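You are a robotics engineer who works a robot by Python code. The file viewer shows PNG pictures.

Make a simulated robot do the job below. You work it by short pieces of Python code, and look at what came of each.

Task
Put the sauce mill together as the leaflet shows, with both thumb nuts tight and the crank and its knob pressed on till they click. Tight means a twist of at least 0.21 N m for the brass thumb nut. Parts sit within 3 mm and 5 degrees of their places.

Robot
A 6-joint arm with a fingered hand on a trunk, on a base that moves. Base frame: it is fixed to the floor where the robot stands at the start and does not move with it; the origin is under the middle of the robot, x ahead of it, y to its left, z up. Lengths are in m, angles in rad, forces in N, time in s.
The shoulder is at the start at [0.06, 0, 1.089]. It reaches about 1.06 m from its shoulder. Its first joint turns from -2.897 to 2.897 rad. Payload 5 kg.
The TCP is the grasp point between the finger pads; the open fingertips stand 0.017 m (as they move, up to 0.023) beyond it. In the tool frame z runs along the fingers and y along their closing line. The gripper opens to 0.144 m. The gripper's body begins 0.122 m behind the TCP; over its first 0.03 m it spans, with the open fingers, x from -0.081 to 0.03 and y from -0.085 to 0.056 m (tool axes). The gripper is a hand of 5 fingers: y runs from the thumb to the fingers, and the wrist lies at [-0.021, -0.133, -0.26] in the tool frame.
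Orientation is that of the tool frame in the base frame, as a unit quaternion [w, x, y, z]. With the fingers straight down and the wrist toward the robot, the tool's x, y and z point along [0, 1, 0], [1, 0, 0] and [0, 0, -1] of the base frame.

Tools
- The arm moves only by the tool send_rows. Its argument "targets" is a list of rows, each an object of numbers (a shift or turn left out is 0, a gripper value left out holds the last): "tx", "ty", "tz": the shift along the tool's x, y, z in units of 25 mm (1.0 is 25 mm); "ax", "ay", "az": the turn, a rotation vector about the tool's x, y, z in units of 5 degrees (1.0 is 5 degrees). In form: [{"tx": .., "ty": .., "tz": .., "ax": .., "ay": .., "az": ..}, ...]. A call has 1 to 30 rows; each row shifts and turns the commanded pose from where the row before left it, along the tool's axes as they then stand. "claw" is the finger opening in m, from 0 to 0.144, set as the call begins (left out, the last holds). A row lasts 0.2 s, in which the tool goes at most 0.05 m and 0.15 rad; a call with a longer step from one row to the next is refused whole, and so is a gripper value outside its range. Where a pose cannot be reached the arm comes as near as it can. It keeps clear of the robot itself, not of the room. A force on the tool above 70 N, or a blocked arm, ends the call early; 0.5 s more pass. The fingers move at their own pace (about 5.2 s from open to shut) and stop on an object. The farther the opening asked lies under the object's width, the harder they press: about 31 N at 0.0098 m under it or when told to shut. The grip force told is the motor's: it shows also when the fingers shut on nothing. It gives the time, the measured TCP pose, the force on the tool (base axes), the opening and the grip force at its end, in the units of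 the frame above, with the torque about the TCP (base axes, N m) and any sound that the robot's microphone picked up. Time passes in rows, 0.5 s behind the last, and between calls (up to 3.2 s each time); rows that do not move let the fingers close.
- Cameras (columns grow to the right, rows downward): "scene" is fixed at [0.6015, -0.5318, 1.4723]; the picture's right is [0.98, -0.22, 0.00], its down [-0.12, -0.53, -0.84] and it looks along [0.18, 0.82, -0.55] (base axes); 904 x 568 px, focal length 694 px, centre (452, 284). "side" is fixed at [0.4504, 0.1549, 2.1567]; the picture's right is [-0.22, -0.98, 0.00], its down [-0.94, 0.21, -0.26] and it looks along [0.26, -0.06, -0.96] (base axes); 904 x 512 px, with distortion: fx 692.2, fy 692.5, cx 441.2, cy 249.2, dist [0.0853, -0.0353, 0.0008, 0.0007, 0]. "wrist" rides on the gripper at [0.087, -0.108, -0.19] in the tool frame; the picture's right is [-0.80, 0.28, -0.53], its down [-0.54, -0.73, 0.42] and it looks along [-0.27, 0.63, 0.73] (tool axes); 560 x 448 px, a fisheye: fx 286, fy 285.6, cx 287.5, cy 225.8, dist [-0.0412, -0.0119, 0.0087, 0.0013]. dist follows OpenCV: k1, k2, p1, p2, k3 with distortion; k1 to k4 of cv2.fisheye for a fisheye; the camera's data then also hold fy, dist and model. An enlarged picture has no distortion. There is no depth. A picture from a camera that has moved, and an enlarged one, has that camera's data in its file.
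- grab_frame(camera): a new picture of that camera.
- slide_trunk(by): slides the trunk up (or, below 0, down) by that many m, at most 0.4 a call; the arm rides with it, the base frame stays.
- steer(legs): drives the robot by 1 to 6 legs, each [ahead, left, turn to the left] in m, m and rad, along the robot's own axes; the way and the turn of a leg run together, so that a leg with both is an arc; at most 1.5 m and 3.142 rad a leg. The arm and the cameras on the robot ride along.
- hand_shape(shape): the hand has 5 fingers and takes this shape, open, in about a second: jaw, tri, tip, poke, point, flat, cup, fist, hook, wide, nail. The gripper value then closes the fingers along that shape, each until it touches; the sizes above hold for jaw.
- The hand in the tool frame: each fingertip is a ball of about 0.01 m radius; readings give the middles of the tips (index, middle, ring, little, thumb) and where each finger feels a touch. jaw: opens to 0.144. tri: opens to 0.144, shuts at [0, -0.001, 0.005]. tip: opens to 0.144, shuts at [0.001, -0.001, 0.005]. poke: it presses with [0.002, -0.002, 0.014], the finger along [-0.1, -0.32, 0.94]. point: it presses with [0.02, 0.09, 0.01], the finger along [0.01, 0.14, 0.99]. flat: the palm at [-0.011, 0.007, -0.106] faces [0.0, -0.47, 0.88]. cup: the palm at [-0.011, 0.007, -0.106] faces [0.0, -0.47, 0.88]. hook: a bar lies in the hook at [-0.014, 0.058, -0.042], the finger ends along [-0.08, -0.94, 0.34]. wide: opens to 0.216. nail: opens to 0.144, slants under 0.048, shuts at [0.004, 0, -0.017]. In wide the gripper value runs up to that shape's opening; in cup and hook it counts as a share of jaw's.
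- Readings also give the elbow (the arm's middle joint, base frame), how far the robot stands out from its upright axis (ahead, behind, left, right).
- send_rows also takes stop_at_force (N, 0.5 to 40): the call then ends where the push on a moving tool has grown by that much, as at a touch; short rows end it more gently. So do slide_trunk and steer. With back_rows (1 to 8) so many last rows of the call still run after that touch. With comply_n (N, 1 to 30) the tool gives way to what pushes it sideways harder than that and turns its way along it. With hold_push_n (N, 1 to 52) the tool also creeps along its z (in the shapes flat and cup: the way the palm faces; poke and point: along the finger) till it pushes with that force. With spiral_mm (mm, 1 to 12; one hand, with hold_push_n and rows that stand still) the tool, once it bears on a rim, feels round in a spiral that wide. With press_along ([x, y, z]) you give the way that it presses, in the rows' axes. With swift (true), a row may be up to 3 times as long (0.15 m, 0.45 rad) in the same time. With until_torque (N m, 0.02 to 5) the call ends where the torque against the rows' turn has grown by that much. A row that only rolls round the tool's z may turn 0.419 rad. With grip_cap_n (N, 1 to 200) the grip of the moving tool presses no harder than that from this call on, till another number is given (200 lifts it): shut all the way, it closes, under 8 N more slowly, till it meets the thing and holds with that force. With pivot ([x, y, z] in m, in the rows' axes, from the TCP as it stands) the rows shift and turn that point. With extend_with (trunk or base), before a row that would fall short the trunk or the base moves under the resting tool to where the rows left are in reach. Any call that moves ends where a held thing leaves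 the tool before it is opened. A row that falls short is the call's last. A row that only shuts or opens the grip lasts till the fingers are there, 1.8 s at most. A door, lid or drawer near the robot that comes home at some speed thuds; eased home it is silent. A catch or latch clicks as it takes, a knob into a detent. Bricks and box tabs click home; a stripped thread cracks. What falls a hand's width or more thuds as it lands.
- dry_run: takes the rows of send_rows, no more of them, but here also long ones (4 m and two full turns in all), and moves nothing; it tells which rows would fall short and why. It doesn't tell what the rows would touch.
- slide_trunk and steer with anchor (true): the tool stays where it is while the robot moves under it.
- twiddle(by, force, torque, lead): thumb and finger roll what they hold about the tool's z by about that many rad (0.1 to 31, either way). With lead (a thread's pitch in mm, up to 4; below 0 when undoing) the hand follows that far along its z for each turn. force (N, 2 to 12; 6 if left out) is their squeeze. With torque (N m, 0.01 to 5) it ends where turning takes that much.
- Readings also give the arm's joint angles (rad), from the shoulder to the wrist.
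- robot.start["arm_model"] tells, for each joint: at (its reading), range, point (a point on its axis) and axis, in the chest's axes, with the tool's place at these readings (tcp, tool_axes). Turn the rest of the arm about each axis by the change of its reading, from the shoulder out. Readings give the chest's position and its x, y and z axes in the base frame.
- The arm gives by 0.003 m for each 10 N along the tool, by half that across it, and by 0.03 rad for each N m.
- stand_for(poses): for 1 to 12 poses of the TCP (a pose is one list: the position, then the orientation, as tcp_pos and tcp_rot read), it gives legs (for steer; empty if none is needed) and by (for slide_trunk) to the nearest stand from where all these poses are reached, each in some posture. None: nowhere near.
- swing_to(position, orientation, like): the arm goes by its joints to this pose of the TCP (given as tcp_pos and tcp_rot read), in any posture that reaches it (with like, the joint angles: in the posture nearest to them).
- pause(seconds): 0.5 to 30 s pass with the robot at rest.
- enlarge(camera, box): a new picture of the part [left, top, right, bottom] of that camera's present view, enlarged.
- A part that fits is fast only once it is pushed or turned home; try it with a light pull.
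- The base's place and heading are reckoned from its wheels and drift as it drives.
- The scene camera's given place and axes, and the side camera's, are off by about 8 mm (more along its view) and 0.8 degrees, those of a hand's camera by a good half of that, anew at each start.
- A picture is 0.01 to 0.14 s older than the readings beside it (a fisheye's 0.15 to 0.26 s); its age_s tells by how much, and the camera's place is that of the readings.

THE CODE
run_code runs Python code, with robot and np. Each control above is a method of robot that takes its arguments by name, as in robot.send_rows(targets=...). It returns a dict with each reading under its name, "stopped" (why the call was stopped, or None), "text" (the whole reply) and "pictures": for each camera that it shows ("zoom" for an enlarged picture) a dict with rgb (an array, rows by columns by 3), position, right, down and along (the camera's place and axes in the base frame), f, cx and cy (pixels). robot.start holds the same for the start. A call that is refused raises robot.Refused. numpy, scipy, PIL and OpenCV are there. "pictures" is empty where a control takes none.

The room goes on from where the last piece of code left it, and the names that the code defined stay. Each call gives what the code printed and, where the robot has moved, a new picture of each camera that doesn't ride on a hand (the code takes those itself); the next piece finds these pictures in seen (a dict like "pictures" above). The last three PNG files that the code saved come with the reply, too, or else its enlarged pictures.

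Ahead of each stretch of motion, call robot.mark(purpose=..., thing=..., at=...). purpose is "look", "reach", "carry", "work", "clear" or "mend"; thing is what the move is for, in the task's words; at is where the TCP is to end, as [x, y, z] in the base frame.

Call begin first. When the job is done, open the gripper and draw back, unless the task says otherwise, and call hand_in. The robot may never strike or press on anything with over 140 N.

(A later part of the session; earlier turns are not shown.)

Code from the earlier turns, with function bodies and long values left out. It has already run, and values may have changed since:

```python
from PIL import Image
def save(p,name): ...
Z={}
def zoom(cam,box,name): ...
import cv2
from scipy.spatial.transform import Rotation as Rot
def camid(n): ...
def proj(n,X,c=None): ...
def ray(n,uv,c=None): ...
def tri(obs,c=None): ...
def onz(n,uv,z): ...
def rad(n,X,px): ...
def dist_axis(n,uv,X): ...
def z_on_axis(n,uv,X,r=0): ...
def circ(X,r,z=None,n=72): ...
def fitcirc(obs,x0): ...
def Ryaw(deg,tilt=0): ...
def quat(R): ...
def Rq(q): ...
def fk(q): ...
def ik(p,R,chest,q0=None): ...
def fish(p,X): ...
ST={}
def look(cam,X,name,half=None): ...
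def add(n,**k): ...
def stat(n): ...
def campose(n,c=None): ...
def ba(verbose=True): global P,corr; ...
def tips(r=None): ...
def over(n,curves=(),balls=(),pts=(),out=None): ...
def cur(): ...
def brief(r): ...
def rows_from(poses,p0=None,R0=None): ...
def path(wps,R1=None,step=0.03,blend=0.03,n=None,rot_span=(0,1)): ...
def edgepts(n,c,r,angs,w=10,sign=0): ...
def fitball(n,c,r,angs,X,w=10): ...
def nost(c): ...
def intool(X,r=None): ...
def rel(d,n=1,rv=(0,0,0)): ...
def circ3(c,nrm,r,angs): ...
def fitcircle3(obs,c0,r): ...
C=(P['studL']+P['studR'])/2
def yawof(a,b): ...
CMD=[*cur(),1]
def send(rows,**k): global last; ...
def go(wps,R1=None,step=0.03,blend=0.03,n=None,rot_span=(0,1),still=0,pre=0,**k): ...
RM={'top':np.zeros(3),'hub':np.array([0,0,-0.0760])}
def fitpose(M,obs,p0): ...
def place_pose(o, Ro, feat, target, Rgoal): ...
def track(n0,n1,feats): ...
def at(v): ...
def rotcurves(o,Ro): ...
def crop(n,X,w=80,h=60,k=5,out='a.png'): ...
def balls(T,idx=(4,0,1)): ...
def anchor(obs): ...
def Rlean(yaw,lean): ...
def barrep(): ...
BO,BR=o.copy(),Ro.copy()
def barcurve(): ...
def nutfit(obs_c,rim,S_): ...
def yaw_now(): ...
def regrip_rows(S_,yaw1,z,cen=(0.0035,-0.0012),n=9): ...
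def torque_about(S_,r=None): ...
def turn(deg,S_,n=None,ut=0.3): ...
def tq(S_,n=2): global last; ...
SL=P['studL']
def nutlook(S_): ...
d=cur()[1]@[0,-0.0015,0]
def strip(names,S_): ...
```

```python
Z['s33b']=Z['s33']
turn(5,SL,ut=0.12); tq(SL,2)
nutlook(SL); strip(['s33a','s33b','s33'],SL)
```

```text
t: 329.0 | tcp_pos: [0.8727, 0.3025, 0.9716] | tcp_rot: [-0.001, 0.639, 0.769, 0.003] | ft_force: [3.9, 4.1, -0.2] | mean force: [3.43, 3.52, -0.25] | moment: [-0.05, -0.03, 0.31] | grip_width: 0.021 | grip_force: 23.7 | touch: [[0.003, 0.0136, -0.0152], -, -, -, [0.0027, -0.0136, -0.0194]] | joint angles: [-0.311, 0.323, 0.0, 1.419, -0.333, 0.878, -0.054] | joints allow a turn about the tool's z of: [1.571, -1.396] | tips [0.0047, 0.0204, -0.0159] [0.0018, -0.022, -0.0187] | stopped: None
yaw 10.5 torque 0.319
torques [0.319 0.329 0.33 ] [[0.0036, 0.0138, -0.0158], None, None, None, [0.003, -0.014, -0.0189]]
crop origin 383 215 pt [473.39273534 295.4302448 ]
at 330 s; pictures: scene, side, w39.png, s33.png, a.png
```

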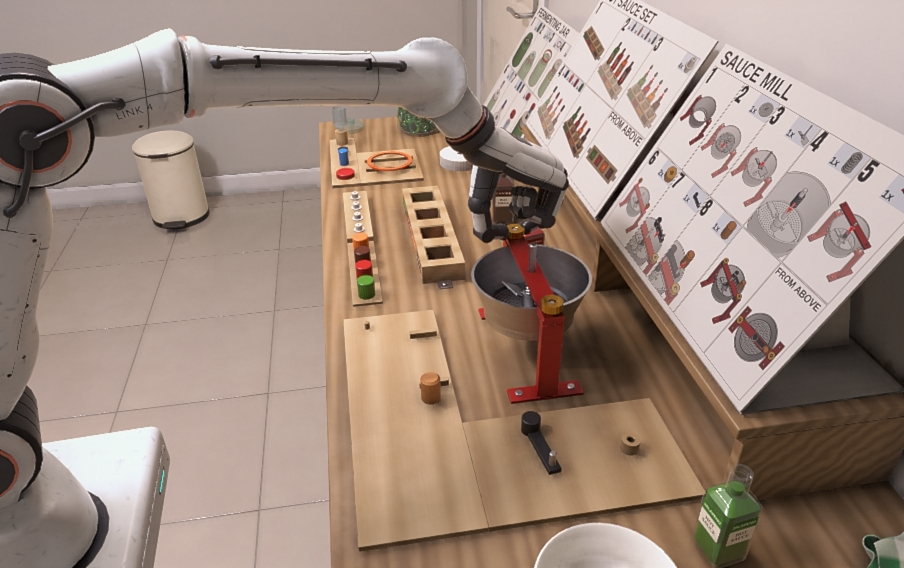

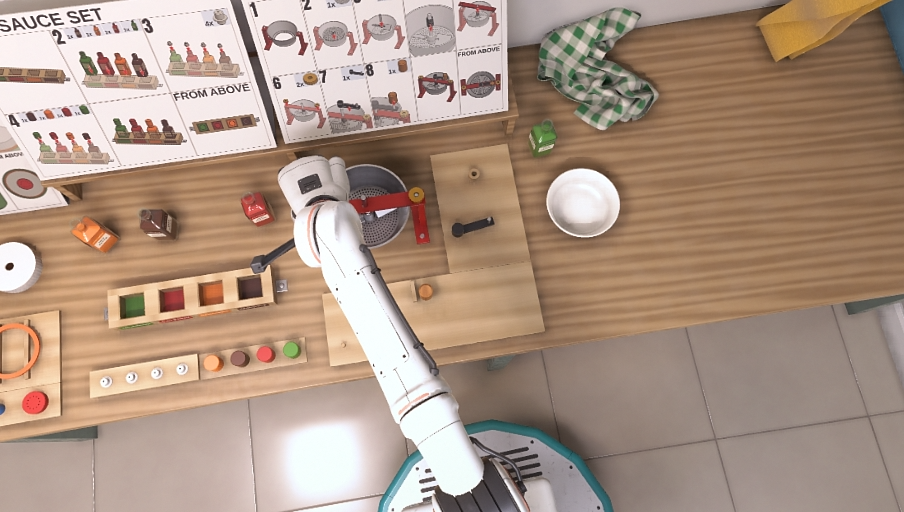

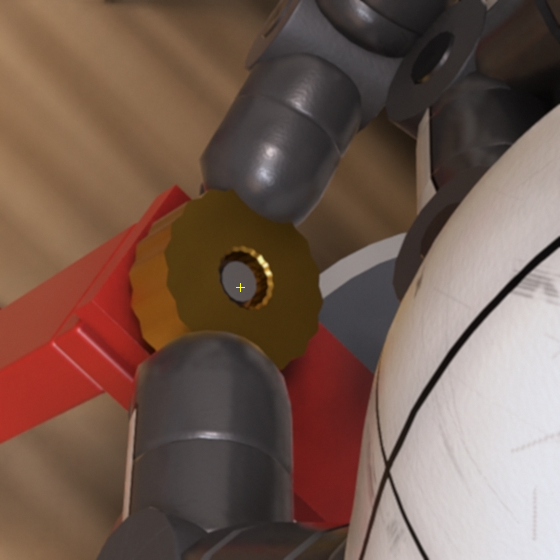

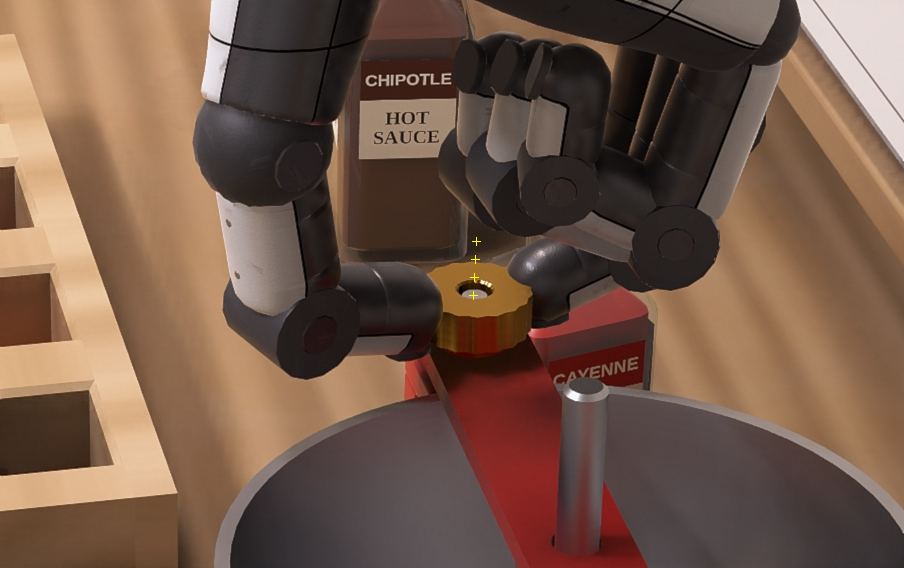

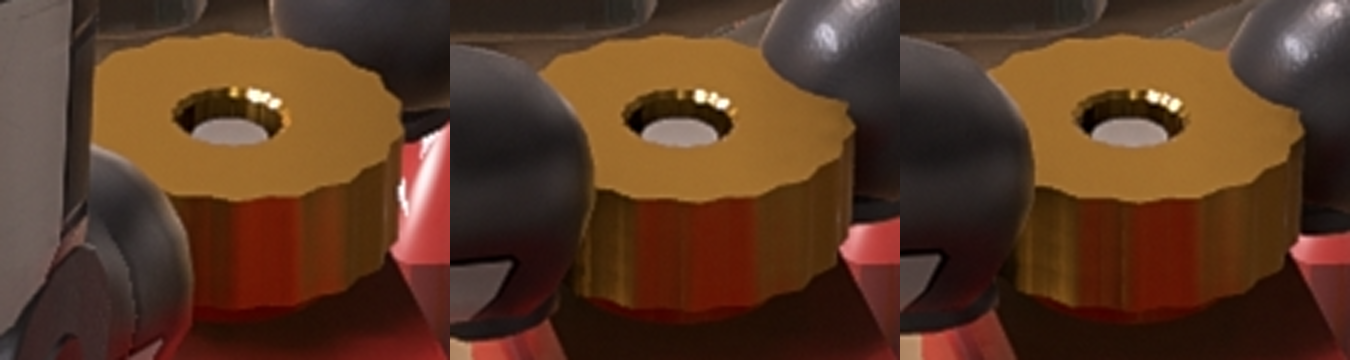

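```python
p=cur()[0]; robot.mark(purpose='clear',thing='thumb nut',at=[p[0],p[1],1.05])
send([{}],claw=0.044,grip_cap_n=200)
CMD[:]=[*cur(),1]
H=P['hub']; CY=yawof(P['hub'],P['pin']); R1=Ryaw(CY); q=H-R1@[0,0.0005,0]
robot.mark(purpose='reach',thing='crank',at=[q[0],q[1],0.868])
go([[p[0],p[1],1.05],[0.82,0.2,1.05],[q[0],q[1],1.05],[q[0],q[1],1.01]],R1,step=0.035,blend=0.035,rot_span=(0.2,0.85))
last=robot.hand_shape(shape='tri')
go([[q[0],q[1],0.90]],R1,n=11,claw=0.042,still=2)
T=tips(); print(intool(H),CY,yaw_now())
look('wrist',H+[0,0,0.015],'w40',55); over('w40',balls=balls(T),pts=[H,P['pin']])
look('scene',H+[0,0,0.015],'s34'); over('s34',balls=balls(T),pts=[H,P['pin']])
look('side',[C[0],C[1],0.98],'t11')
```

```text
t: 332.6 | tcp_pos: [0.8728, 0.3031, 0.9714] | tcp_rot: [0.0, 0.635, 0.773, 0.001] | ft_force: [0.2, 0.1, -0.1] | mean force: [0.26, 0.14, 0.18] | moment: [-0.02, 0.04, 0.01] | grip_width: 0.043 | grip_force: 0.0 | joint angles: [-0.311, 0.326, 0.0, 1.414, -0.328, 0.881, -0.068] | joints allow a turn about the tool's z of: [1.396, -1.396] | tips [0.0022, 0.0318, -0.0158] [0.0018, -0.033, -0.0175] | stopped: None
t: 335.6 | tcp_pos: [0.8138, 0.0471, 1.0097] | tcp_rot: [0.0, 0.682, 0.731, -0.001] | ft_force: [-0.4, -0.2, -1.2] | moment: [0.01, 0.01, -0.01] | grip_width: 0.043 | grip_force: 0.1 | joint angles: [0.141, 0.075, 0.0, 1.635, -0.073, 0.939, -0.543] | joints allow a turn about the tool's z of: [2.094, -1.745] | tips [0.0022, 0.0318, -0.0158] [0.0018, -0.033, -0.0175] | stopped: None
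t: 339.3 | tcp_pos: [0.8165, 0.0482, 0.9007] | tcp_rot: [-0.001, 0.679, 0.734, 0.002] | ft_force: [0.9, 1.4, 0.4] | mean force: [0.16, 0.17, -0.31] | moment: [-0.01, 0.0, -0.01] | grip_width: 0.0427 | grip_force: 0.0 | joint angles: [0.143, 0.133, 0.0, 1.838, 0.103, 0.639, -0.571] | joints allow a turn about the tool's z of: [0.0, -1.745] | tips [0.0118, 0.0318, 0.0061] [0.0001, -0.0316, 0.0042] | stopped: None
[0.00018501 0.00416347 0.03036632] 5.033394023839463 4.4579534895590545
at 339 s; pictures: scene, side, w40.png, s34.png, t11.png
```

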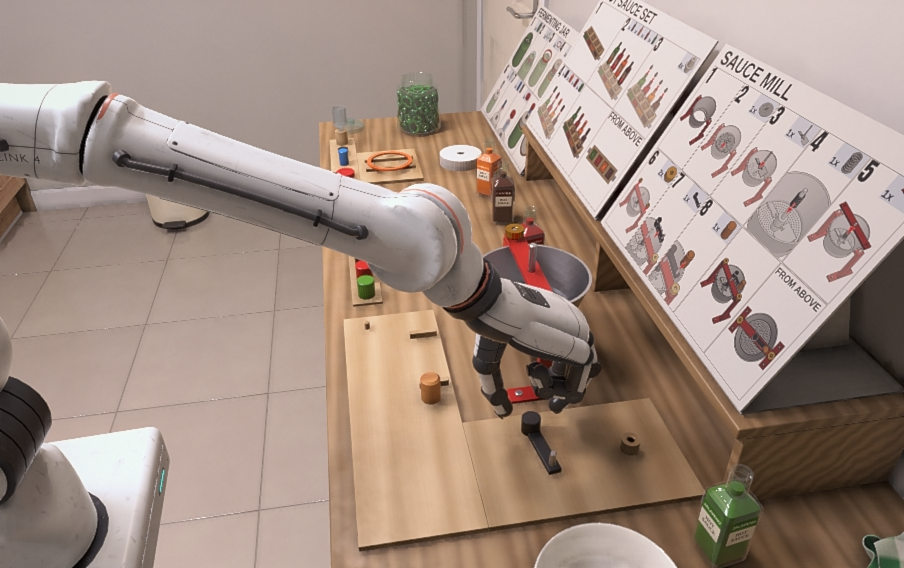

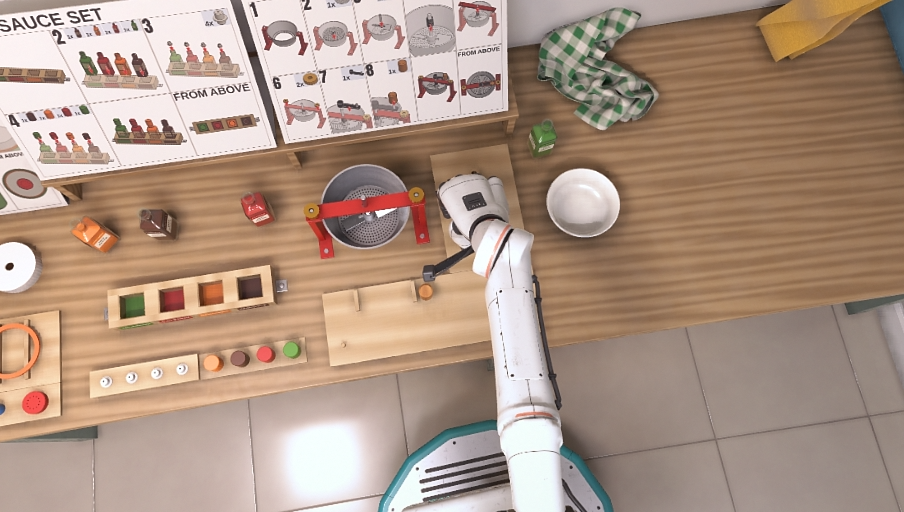

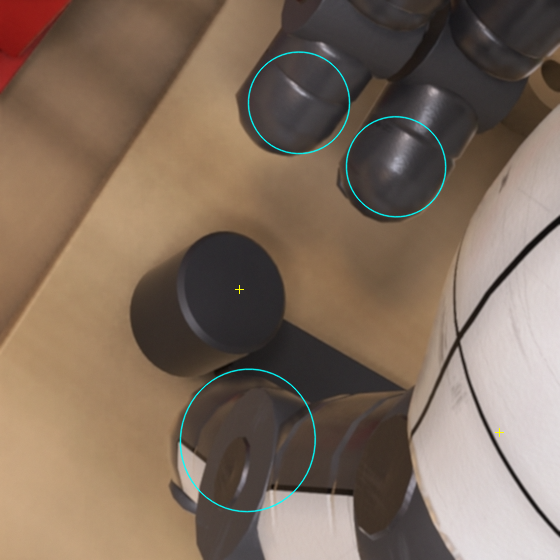

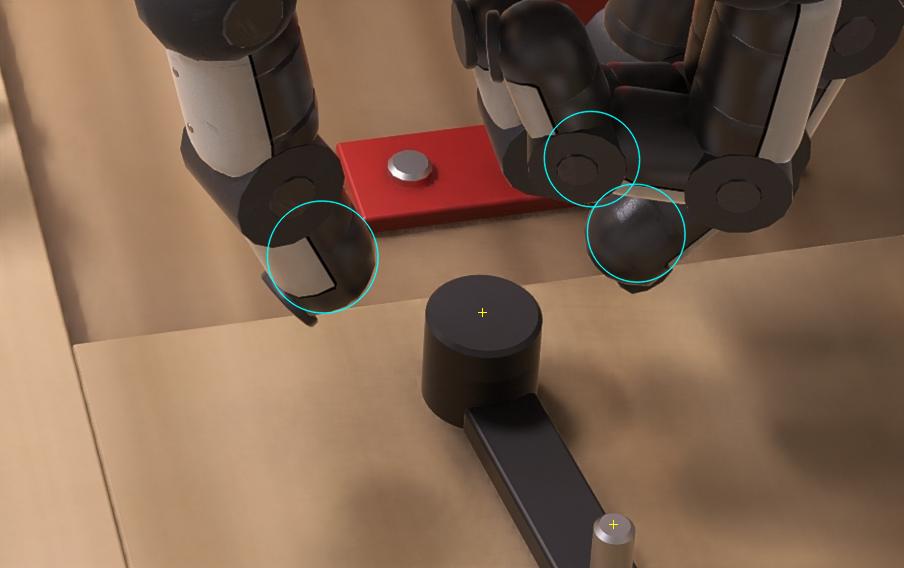

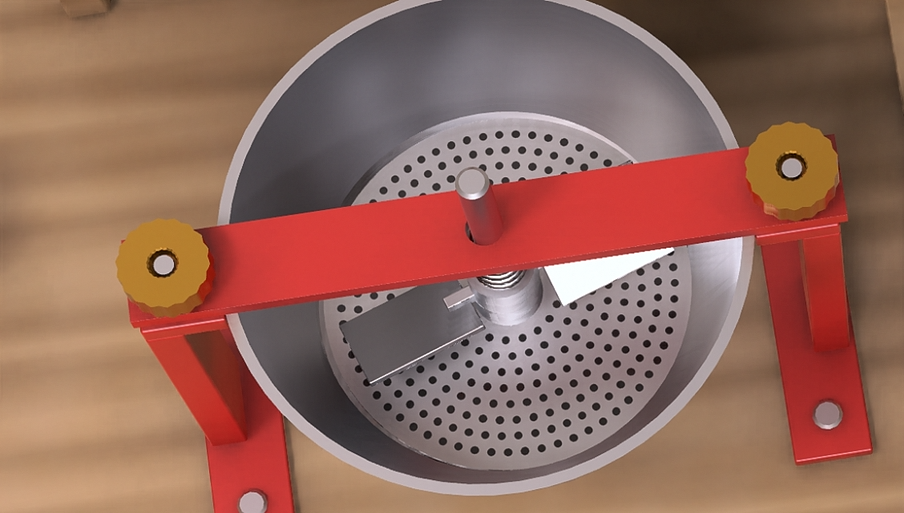

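```python
RY=yawof(onz('t11',(370,382),0.934),onz('t11',(484,326),0.934)); print('rotor yaw',RY,yawof(onz('t6',(362,358),0.934),onz('t6',(475,301),0.934)),yawof(onz('t6',(512,192),0.934),onz('t6',(622,138),0.934)))
d=cur()[1]@[0.0003,0.0036,0]
send(rel([d[0],d[1],-0.008],2)+rel([0,0,-0.019],4)+rel([0,0,-0.0043],3),stop_at_force=3)
send([{}],claw=0.0,grip_cap_n=18)
T=tips(); print(intool(H))
look('wrist',H+[0,0,0.0],'w40',55); over('w40',balls=balls(T),pts=[H,P['pin']])
look('scene',H+[0,-0.02,0.0],'s34'); over('s34',balls=balls(T),pts=[H,P['pin']])
```

```text
rotor yaw 15.45435099441646 16.09303135923721 15.580969088385206
t: 341.5 | tcp_pos: [0.8204, 0.0493, 0.8698] | tcp_rot: [-0.001, 0.679, 0.734, 0.002] | ft_force: [0.2, -0.5, -0.1] | moment: [-0.03, 0.04, 0.03] | grip_width: 0.0427 | grip_force: 0.1 | joint angles: [0.138, 0.173, 0.0, 1.868, 0.152, 0.559, -0.578] | joints allow a turn about the tool's z of: [0.0, -1.92] | tips [0.0118, 0.0318, 0.0061] [0.0001, -0.0316, 0.0042] | stopped: None
t: 343.6 | tcp_pos: [0.8202, 0.0489, 0.8699] | tcp_rot: [0.0, 0.679, 0.734, 0.003] | ft_force: [-0.1, -0.2, 1.3] | mean force: [-0.09, 0.07, 0.33] | moment: [-0.03, -0.04, 0.01] | grip_width: 0.0145 | grip_force: 15.0 | touch: [[0.0061, 0.0085, 0.005], [-0.0077, 0.0087, 0.0062], -, -, [-0.0006, -0.0123, 0.0039]] | joint angles: [0.138, 0.173, 0.0, 1.868, 0.154, 0.557, -0.579] | joints allow a turn about the tool's z of: [0.0, -1.92] | tips [0.012, 0.0136, 0.0057] [0.0, -0.0199, 0.0039] | stopped: None
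[-9.64120059e-05  4.70111450e-04 -4.39661266e-04]
at 344 s; pictures: scene, side, w40.png, s34.png
```

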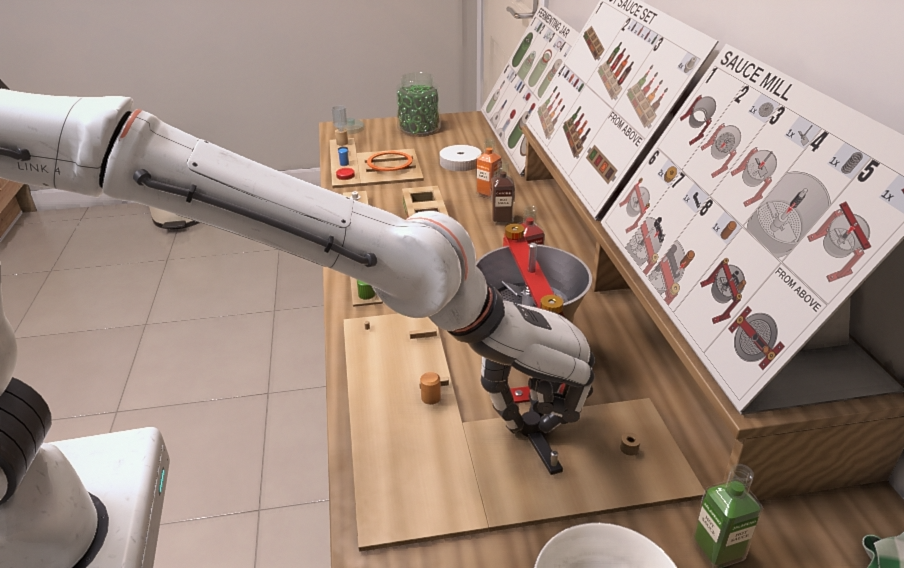

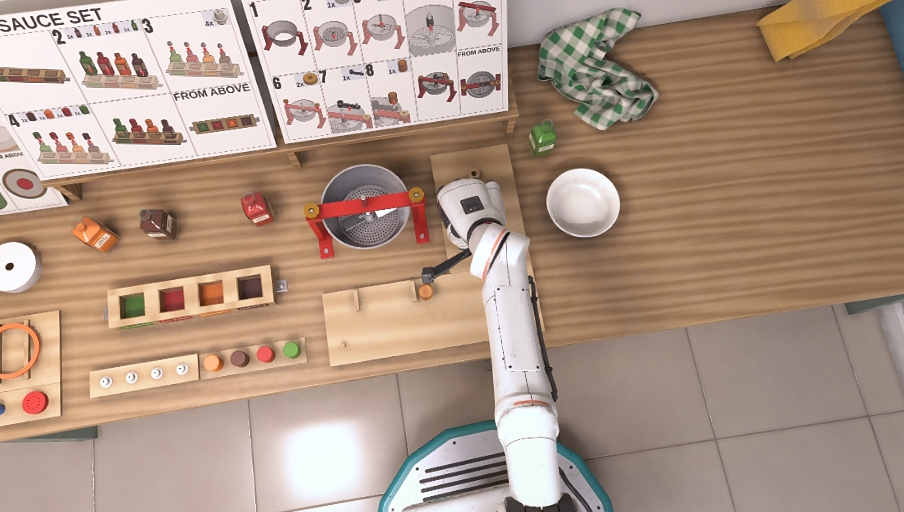

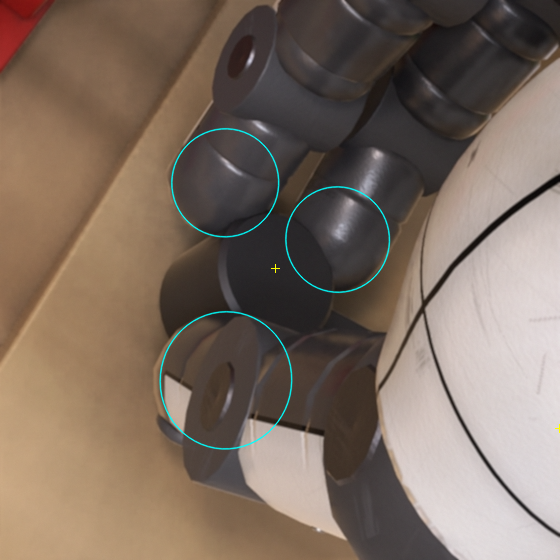

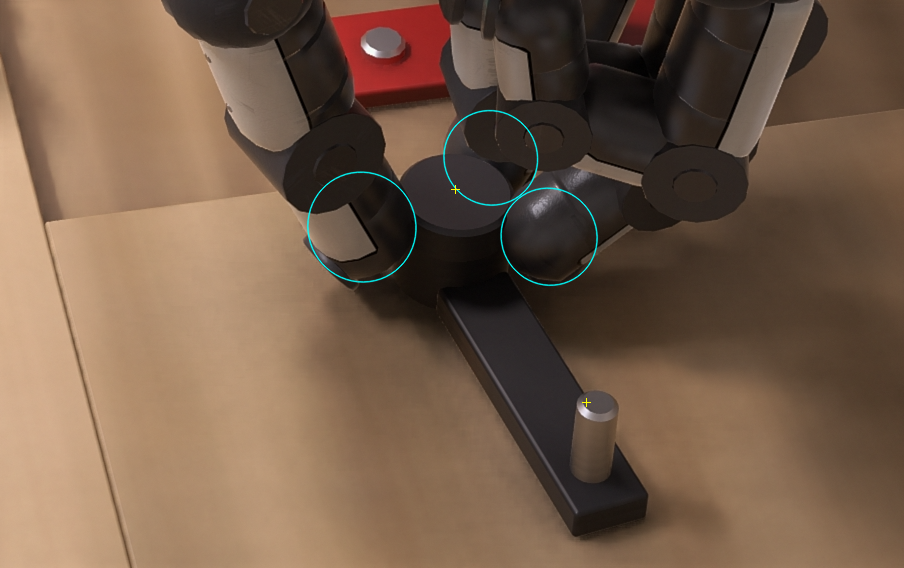

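```python
TOP=tri(dict(t11=(472,181.5),s33=(585,386))); print(TOP)
R1=Ryaw(13.2); q=TOP+[0,0,0.0216+0.009]; p=cur()[0]
robot.mark(purpose='carry',thing='crank',at=[q[0],q[1],1.025])
go([[p[0],p[1]-0.003,1.07],[q[0],q[1],1.07],q],R1,step=0.028,blend=0.035,still=2,rot_span=(0.3,0.9))
X=TOP+[0,0,0.015]
look('wrist',X,'w41',50); over('w41',pts=[TOP],curves=[barcurve()])
look('scene',X+[0,-0.02,0],'s35'); over('s35',pts=[TOP])
```

```text
[0.86851643 0.21001293 1.01701245]
t: 347.3 | tcp_pos: [0.8692, 0.212, 1.046] | tcp_rot: [0.0, 0.623, 0.782, -0.003] | ft_force: [-0.4, -0.4, 0.0] | mean force: [-0.02, 0.26, -0.65] | moment: [0.01, 0.02, 0.0] | grip_width: 0.0144 | grip_force: 17.6 | touch: [[0.0067, 0.0071, 0.0048], [-0.0087, 0.0099, 0.0052], -, -, [-0.0011, -0.0122, 0.0037]] | joint angles: [-0.143, 0.26, 0.0, 1.314, -0.232, 1.086, -0.4] | joints allow a turn about the tool's z of: [1.571, -1.222] | tips [0.0126, 0.0139, 0.005] [0.0008, -0.021, 0.0042] | stopped: None
at 347 s; pictures: scene, side, w41.png, s35.png
```

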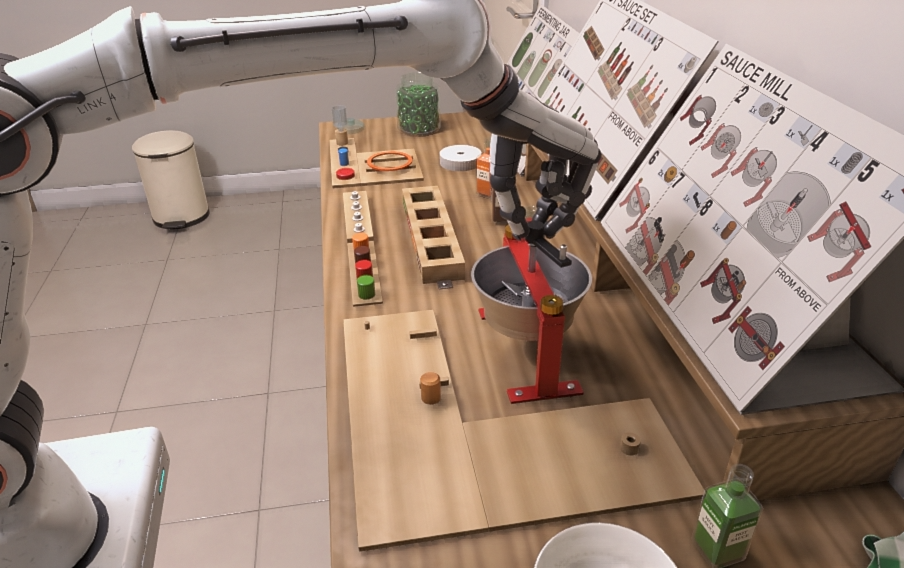

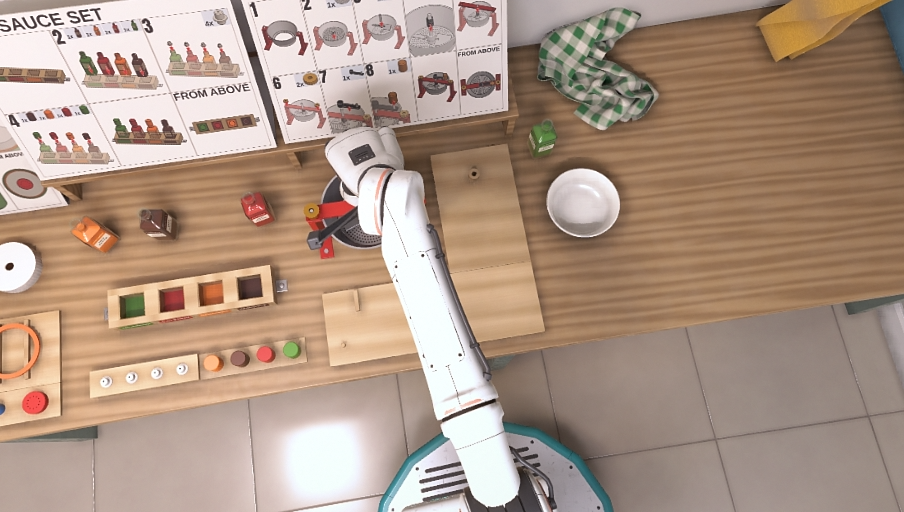

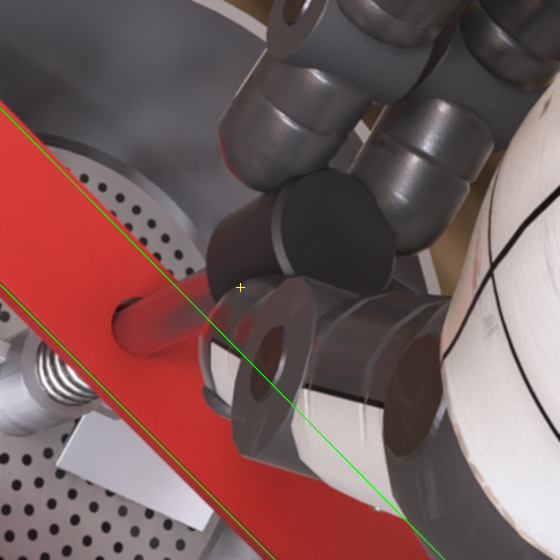

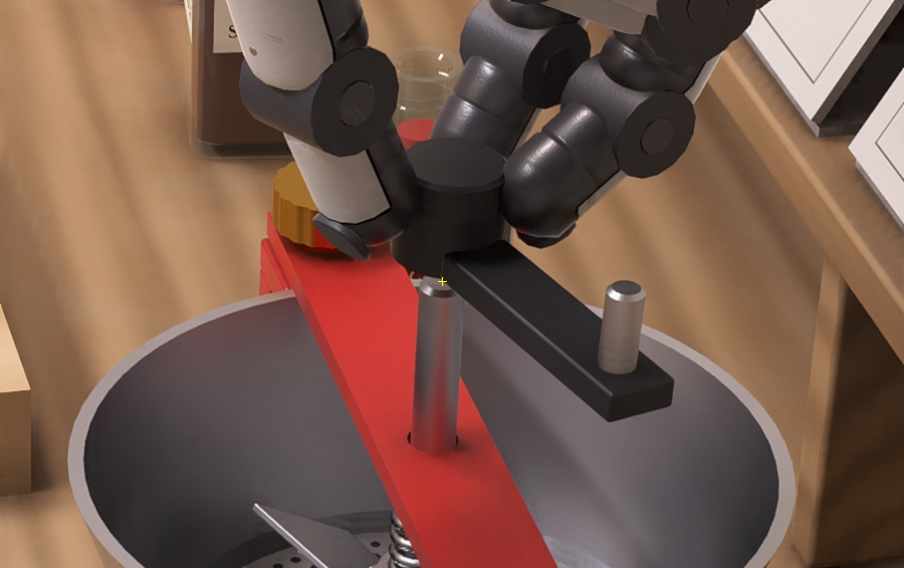

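```python
Rc0=Rot.from_euler('z',CY,degrees=True).as_matrix()
CM=dict(hub=np.zeros(3),pin=Rc0.T@(P['pin']-P['hub']),a=Rc0.T@(onz('s1',(211,498),0.8483)-P['hub']),b=Rc0.T@(onz('s1',(269,484),0.8483)-P['hub']))
Rr=Rot.from_euler('z',15.7+3.3,degrees=True).as_matrix()
print(proj('w41',BO),proj('w41',TOP+Rr@RM['inn']),proj('w41',TOP+Rr@RM['outn']))
anchor([('w41',TOP+Rr@RM['inn'],(57,465)),('w41',TOP+Rr@RM['outn'],(204,529)),('w41',BO,(138,326))])
o,Ro=fitpose(CM,dict(s35=dict(hub=(456.5,162),pin=(625,287.5),a=(609,422),b=(672,406)),w41=dict(hub=(339,233))),TOP+[0,0,0.03])
def crankrep(): print('top',np.round((o-TOP)*1000,1),'bottom',np.round((o+Ro@[0,0,-0.022]-TOP)*1000,1),np.round(Rot.from_matrix(Ro).as_euler('ZXY',degrees=True),1))
def crankcv(): return [circ3(o+Ro@[0,0,z],Ro[:,2],r,np.arange(0,361,10)) for z,r in [(0,0.0108),(-0.0012,0.012),(-0.022,0.012)]]+[circ3(o+Ro@(CM['pin']+[0,0,z]),Ro[:,2],0.004,np.arange(0,361,10)) for z in (-0.001,-0.018)]
crankrep()
for n in ('w41','s35'):
    Z[n+'b']=dict(Z[n],rgb=(255*(Z[n]['rgb']/255.)**0.6).astype(np.uint8)); ST[n+'b']=ST[n]; over(n+'b',curves=crankcv()+[circ(BO,0.0057),circ(TOP,0.004),barcurve()])
```

```text
[136.76812368 331.81195729] [ 56.23942957 469.6071215 ] [202.84735029 535.8351558 ]
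anchor [-0.1  0.6 -0.3 -1.4  0.1  0.5] [ 0.4 -1.  -0.2  1.2 -0.2  0. ]
res [ 0.7 -0.8 -0.  -1.  -0.5  0.7  0.8  0.3 -0.5  0.5]
top [ 1.5 -0.7 29.8] bottom [ 1.1 -0.5  7.8] [13.3  0.8  0.8]
at 347 s; pictures: w41b.png, s35b.png
```

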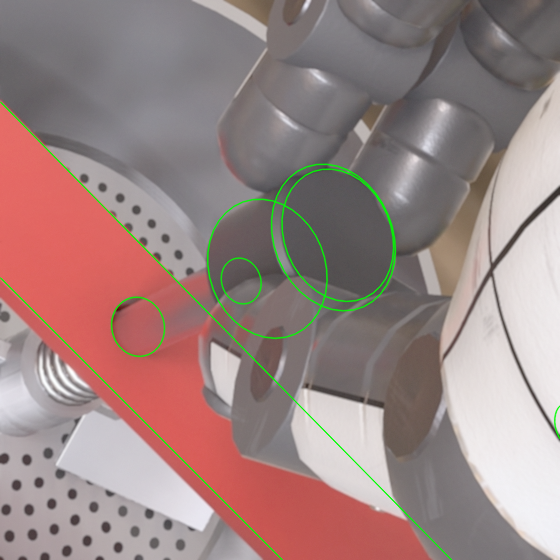

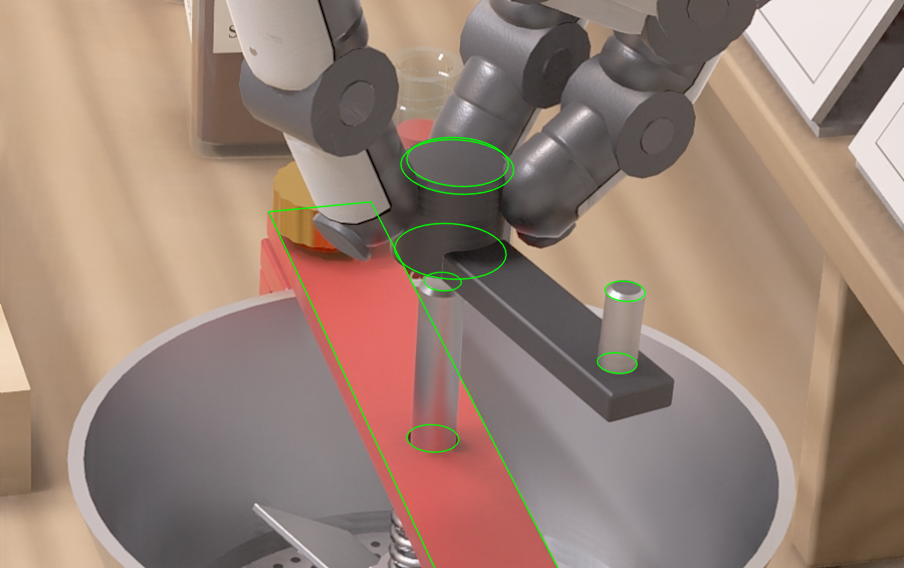

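```python
import inspect
print(last['text'])
print(CM, o, Ro)
print(cur())
look('scene', TOP, 's1', 70); look('side', TOP, 't1', 70); look('wrist', TOP, 'w1', 90)
```

```text
t: 347.3
tcp_pos: [0.8692, 0.212, 1.046]
tcp_rot: [0.0, 0.623, 0.782, -0.003]
ft_force: [-0.4, -0.4, 0.0]
mean force: [-0.02, 0.26, -0.65]
moment: [0.01, 0.02, 0.0]
grip_width: 0.0144
grip_force: 17.6
shape: tri
fingertips: [[0.0126, 0.0139, 0.005], [-0.0133, 0.0153, 0.0054], [-0.0354, -0.0054, -0.0927], [-0.0523, -0.0078, -0.0998], [0.0008, -0.021, 0.0042]]
touch: [[0.0067, 0.0071, 0.0048], [-0.0087, 0.0099, 0.0052], -, -, [-0.0011, -0.0122, 0.0037]]
joint angles: [-0.143, 0.26, 0.0, 1.314, -0.232, 1.086, -0.4]
elbow: [0.3371, 0.103, 1.2709]
joints allow a turn about the tool's z of: [1.571, -1.222]
trunk travel left (down, up): [-0.349, 0.241]
robot x, y, heading: [0.149, 0.0864, 0.0]
stands out: [0.796, 0.319, 0.319, 0.319]
chest position: [0.1496, 0.0852, 0.9394]
chest axes: [[1.0, -0.0026, -0.0012], [0.0026, 1.0, -0.0007], [0.0012, 0.0007, 1.0]]
{'hub': array([0., 0., 0.]), 'pin': array([ 2.10773049e-19, -6.38486000e-02,  3.15137740e-03]), 'a': array([-0.00731498, -0.07315511, -0.02204133]), 'b': array([ 0.00798144, -0.07356937, -0.02204133])} [0.87003145 0.20927397 1.04677673] [[ 0.97284341 -0.23085712  0.01675381]
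 [ 0.23104065  0.97289297 -0.00997428]
 [-0.01399703  0.01357422  0.99980989]]
(array([0.8692, 0.212 , 1.046 ]), array([[-0.22347954,  0.97470145, -0.00373926],
       [ 0.97470145,  0.22346153, -0.00469359],
       [-0.00373926, -0.00469359, -0.99998199]]))
at 347 s; pictures: s1.png, t1.png, w1.png
```

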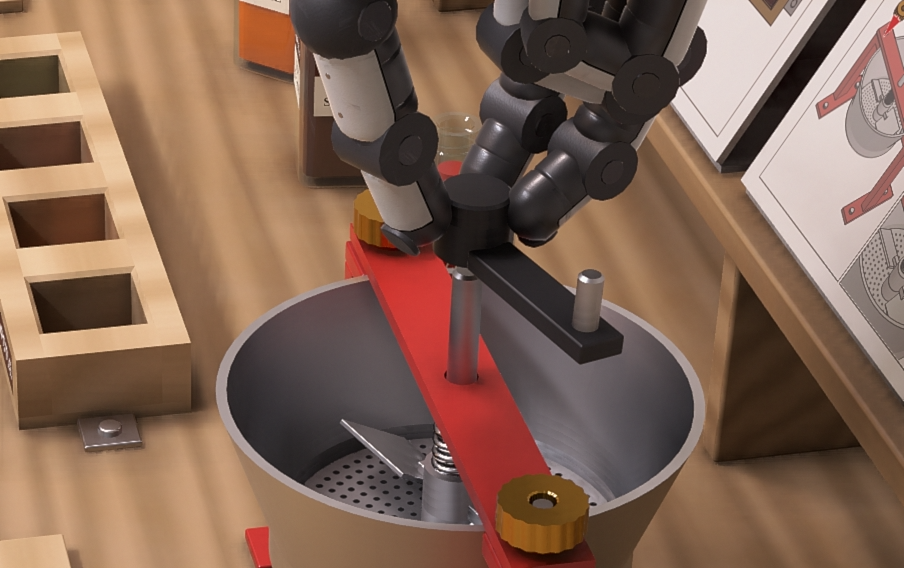

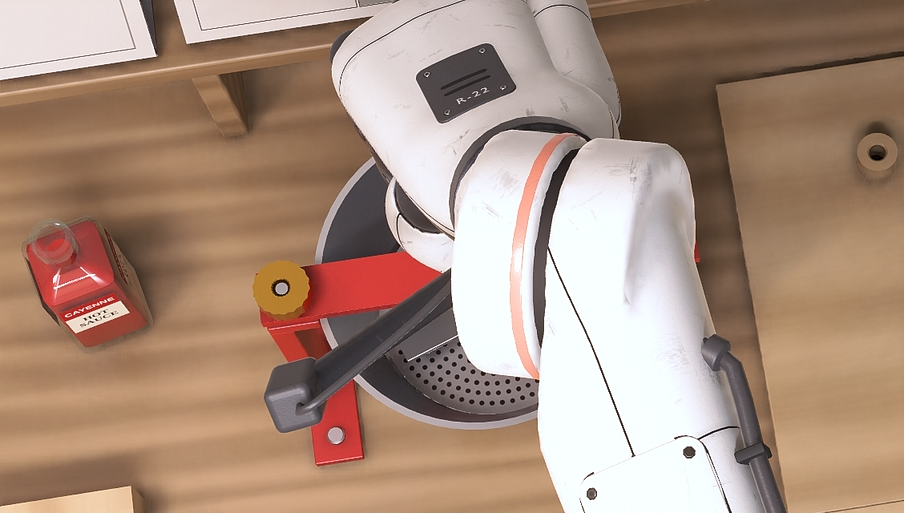

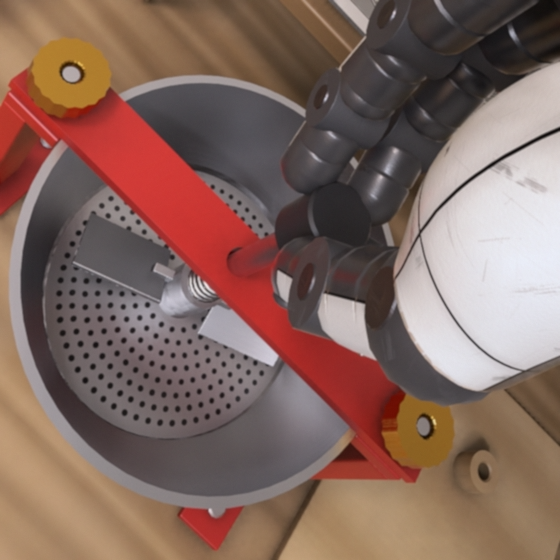

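```python
from PIL import Image
r=robot.grab_frame(camera='side'); Image.fromarray(r['pictures']['side']['rgb']).save('a.png')
r=robot.grab_frame(camera='scene'); Image.fromarray(r['pictures']['scene']['rgb']).save('b.png')
look('scene', TOP+np.array([0,0,0.008]), 's2', 30)
```

```text
at 347 s; pictures: a.png, b.png, s2.png
```

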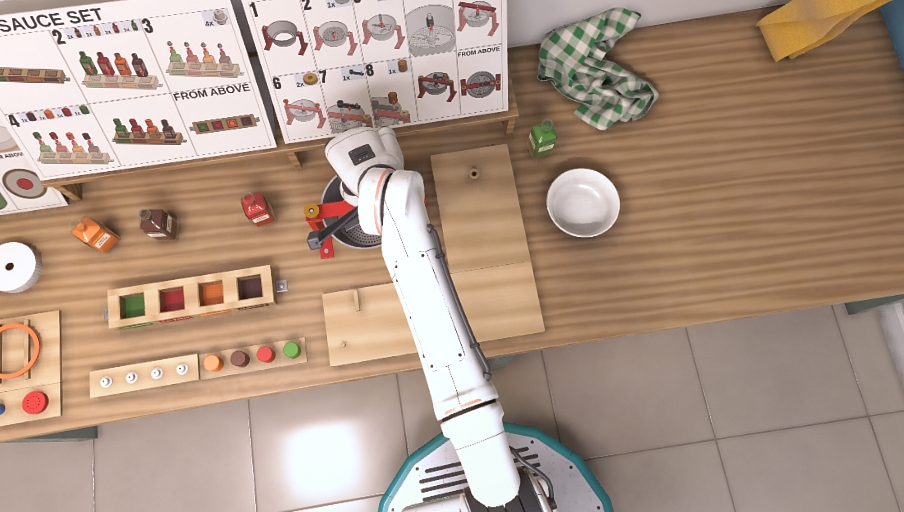

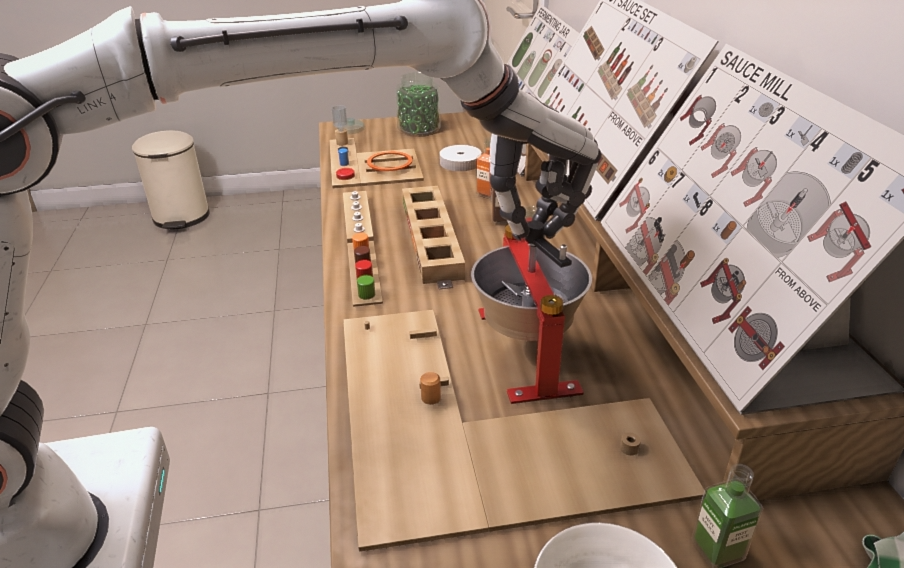

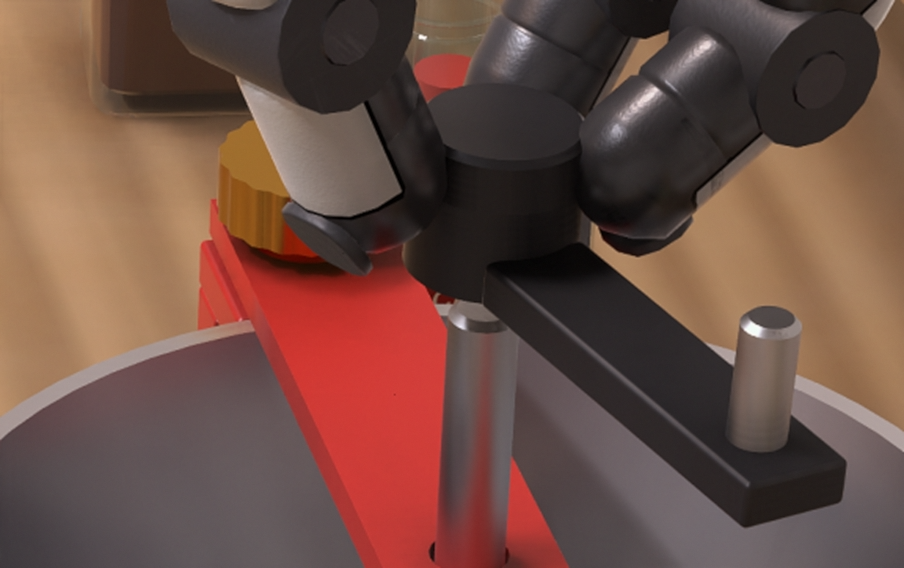

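```python
robot.mark(purpose='work', thing='crank', at=[0.868,0.2125,1.022])
rows=rel([-0.0012,0.0006,-0.003],2,rv=(0,0,np.radians(2.0)))
print(rows)
```

```text
[{'tx': 0.01728428208734552, 'ty': -0.020429681232256497, 'tz': 0.060032338930558524, 'ax': -0.0007478527742376923, 'ay': -0.0009387172864428175, 'az': -0.19999639878278858}, {'tx': 0.01728428208734552, 'ty': -0.020429681232256497, 'tz': 0.060032338930558524, 'ax': -0.0007478527742376923, 'ay': -0.0009387172864428175, 'az': -0.19999639878278858}]
at 347 s; pictures: none, as the robot has not moved
```

```python
rows=rows+rel([0,0,-0.024],16)
send(rows, stop_at_force=4)
print(last['text'])
look('scene', TOP+np.array([0,0,0.0]), 's2', 30)
```

```text
t: 351.2 | tcp_pos: [0.8682, 0.2111, 1.0248] | tcp_rot: [-0.001, 0.61, 0.792, -0.004] | ft_force: [0.7, 2.0, 0.4] | moment: [0.04, -0.08, -0.03] | grip_width: 0.014 | grip_force: 18.3 | touch: [[0.007, 0.0078, 0.0056], [-0.0095, 0.0093, 0.0046], -, -, [-0.001, -0.0121, 0.004]] | joint angles: [-0.138, 0.258, 0.0, 1.37, -0.182, 1.026, -0.435] | joints allow a turn about the tool's z of: [1.745, -1.222] | heard: snap | stopped in row 17: the force on the tool changed by as much as was asked; the commanded pose now lies on the row's line, as far along as the tool got | tips [0.0127, 0.0135, 0.0056] [-0.0002, -0.02, 0.0044] | stopped: stopped in row 17: the force on the tool changed by as much as was asked; the commanded pose now lies on the row's line, as far along as the tool got
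t: 351.2
tcp_pos: [0.8682, 0.2111, 1.0248]
tcp_rot: [-0.001, 0.61, 0.792, -0.004]
ft_force: [0.7, 2.0, 0.4]
moment: [0.04, -0.08, -0.03]
grip_width: 0.014
grip_force: 18.3
shape: tri
fingertips: [[0.0127, 0.0135, 0.0056], [-0.0133, 0.0153, 0.0054], [-0.0354, -0.0054, -0.0927], [-0.0523, -0.0078, -0.0998], [-0.0002, -0.02, 0.0044]]
touch: [[0.007, 0.0078, 0.0056], [-0.0095, 0.0093, 0.0046], -, -, [-0.001, -0.0121, 0.004]]
joint angles: [-0.138, 0.258, 0.0, 1.37, -0.182, 1.026, -0.435]
elbow: [0.3345, 0.102, 1.2717]
joints allow a turn about the tool's z of: [1.745, -1.222]
trunk travel left (down, up): [-0.349, 0.241]
robot x, y, heading: [0.149, 0.0864, 0.0]
stands out: [0.795, 0.319, 0.319, 0.319]
chest position: [0.1497, 0.0853, 0.9393]
chest axes: [[1.0, -0.0027, -0.0013], [0.0027, 1.0, -0.0008], [0.0013, 0.0008, 1.0]]
heard: snap
stopped in row 17: the force on the tool changed by as much as was asked; the commanded pose now lies on the row's line, as far along as the tool got
at 351 s; pictures: scene, side, s2.png
```

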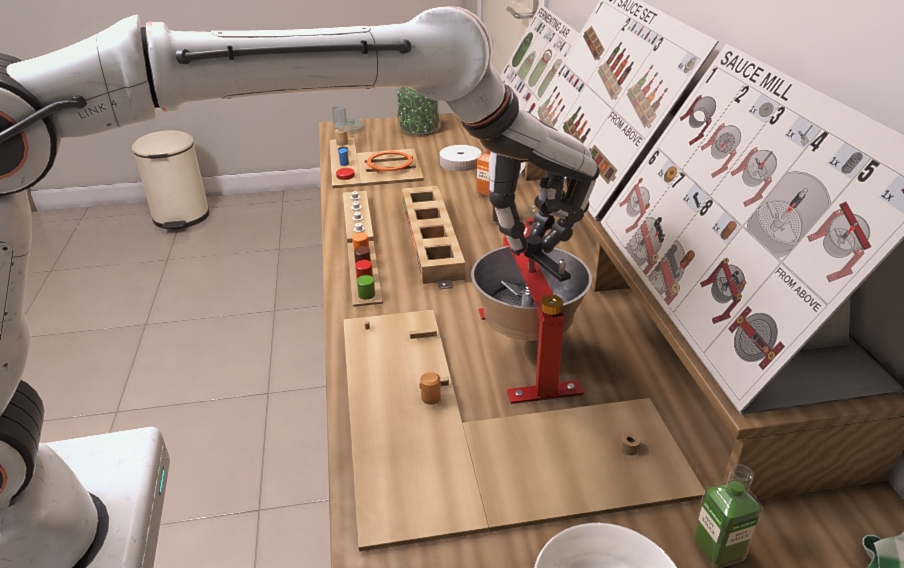

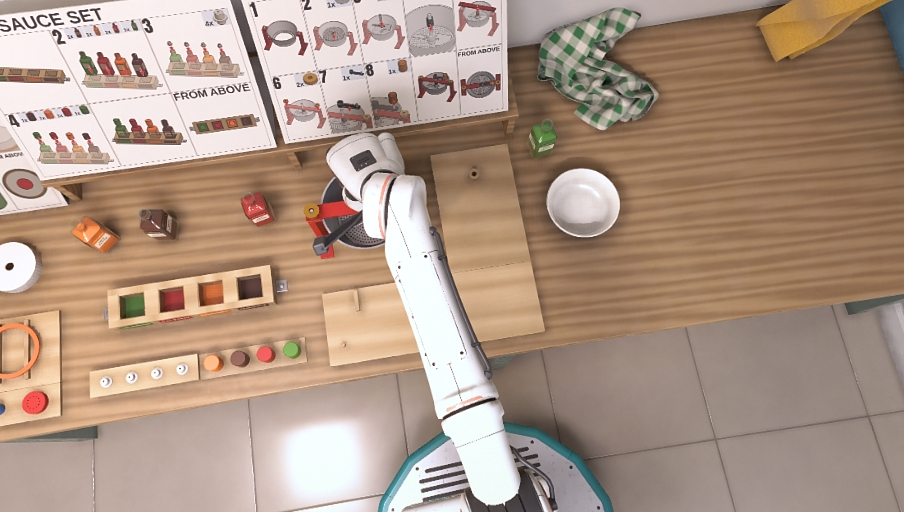

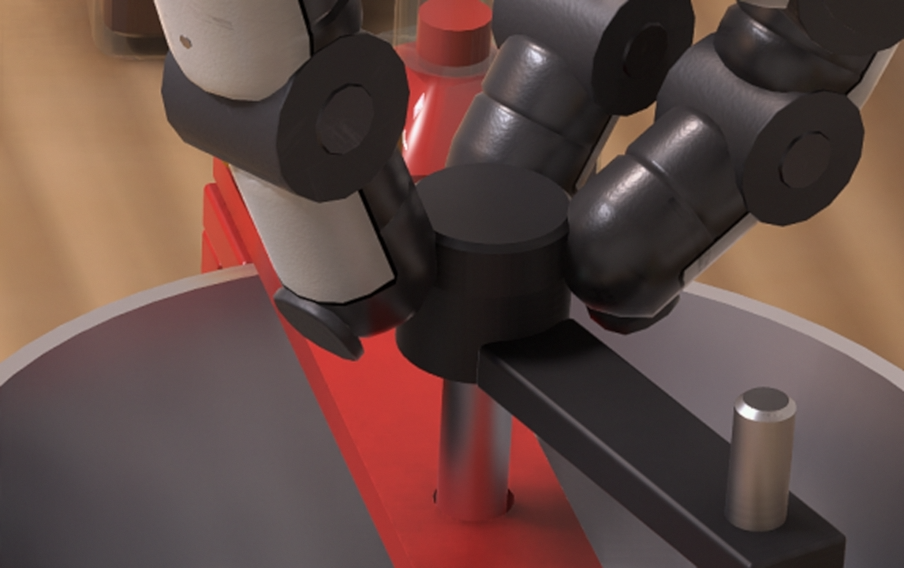

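```python
CMD[:]=[*cur(),1]
p_snap=cur()[0].copy()
send(rel([0,0,-0.003],5)+[{}]*2, stop_at_force=7)
print(cur()[0]-p_snap, last.get('mean force'))
look('scene', TOP+np.array([0,0,-0.03]), 's2', 55)
```

```text
t: 352.7 | tcp_pos: [0.8683, 0.2108, 1.0244] | tcp_rot: [0.0, 0.611, 0.792, -0.003] | ft_force: [-0.5, 0.7, 4.0] | mean force: [0.7, 1.15, 3.72] | moment: [-0.01, -0.05, 0.0] | grip_width: 0.0143 | grip_force: 18.0 | touch: [[0.0066, 0.0076, 0.0046], [-0.0089, 0.0096, 0.0054], -, -, [-0.0015, -0.0111, 0.0043]] | joint angles: [-0.138, 0.257, 0.0, 1.374, -0.18, 1.021, -0.433] | joints allow a turn about the tool's z of: [1.745, -1.222] | tips [0.0124, 0.0127, 0.0051] [-0.0002, -0.02, 0.0044] | stopped: None
[ 1.e-04 -3.e-04 -4.e-04] [0.7, 1.15, 3.72]
at 353 s; pictures: scene, side, s2.png
```

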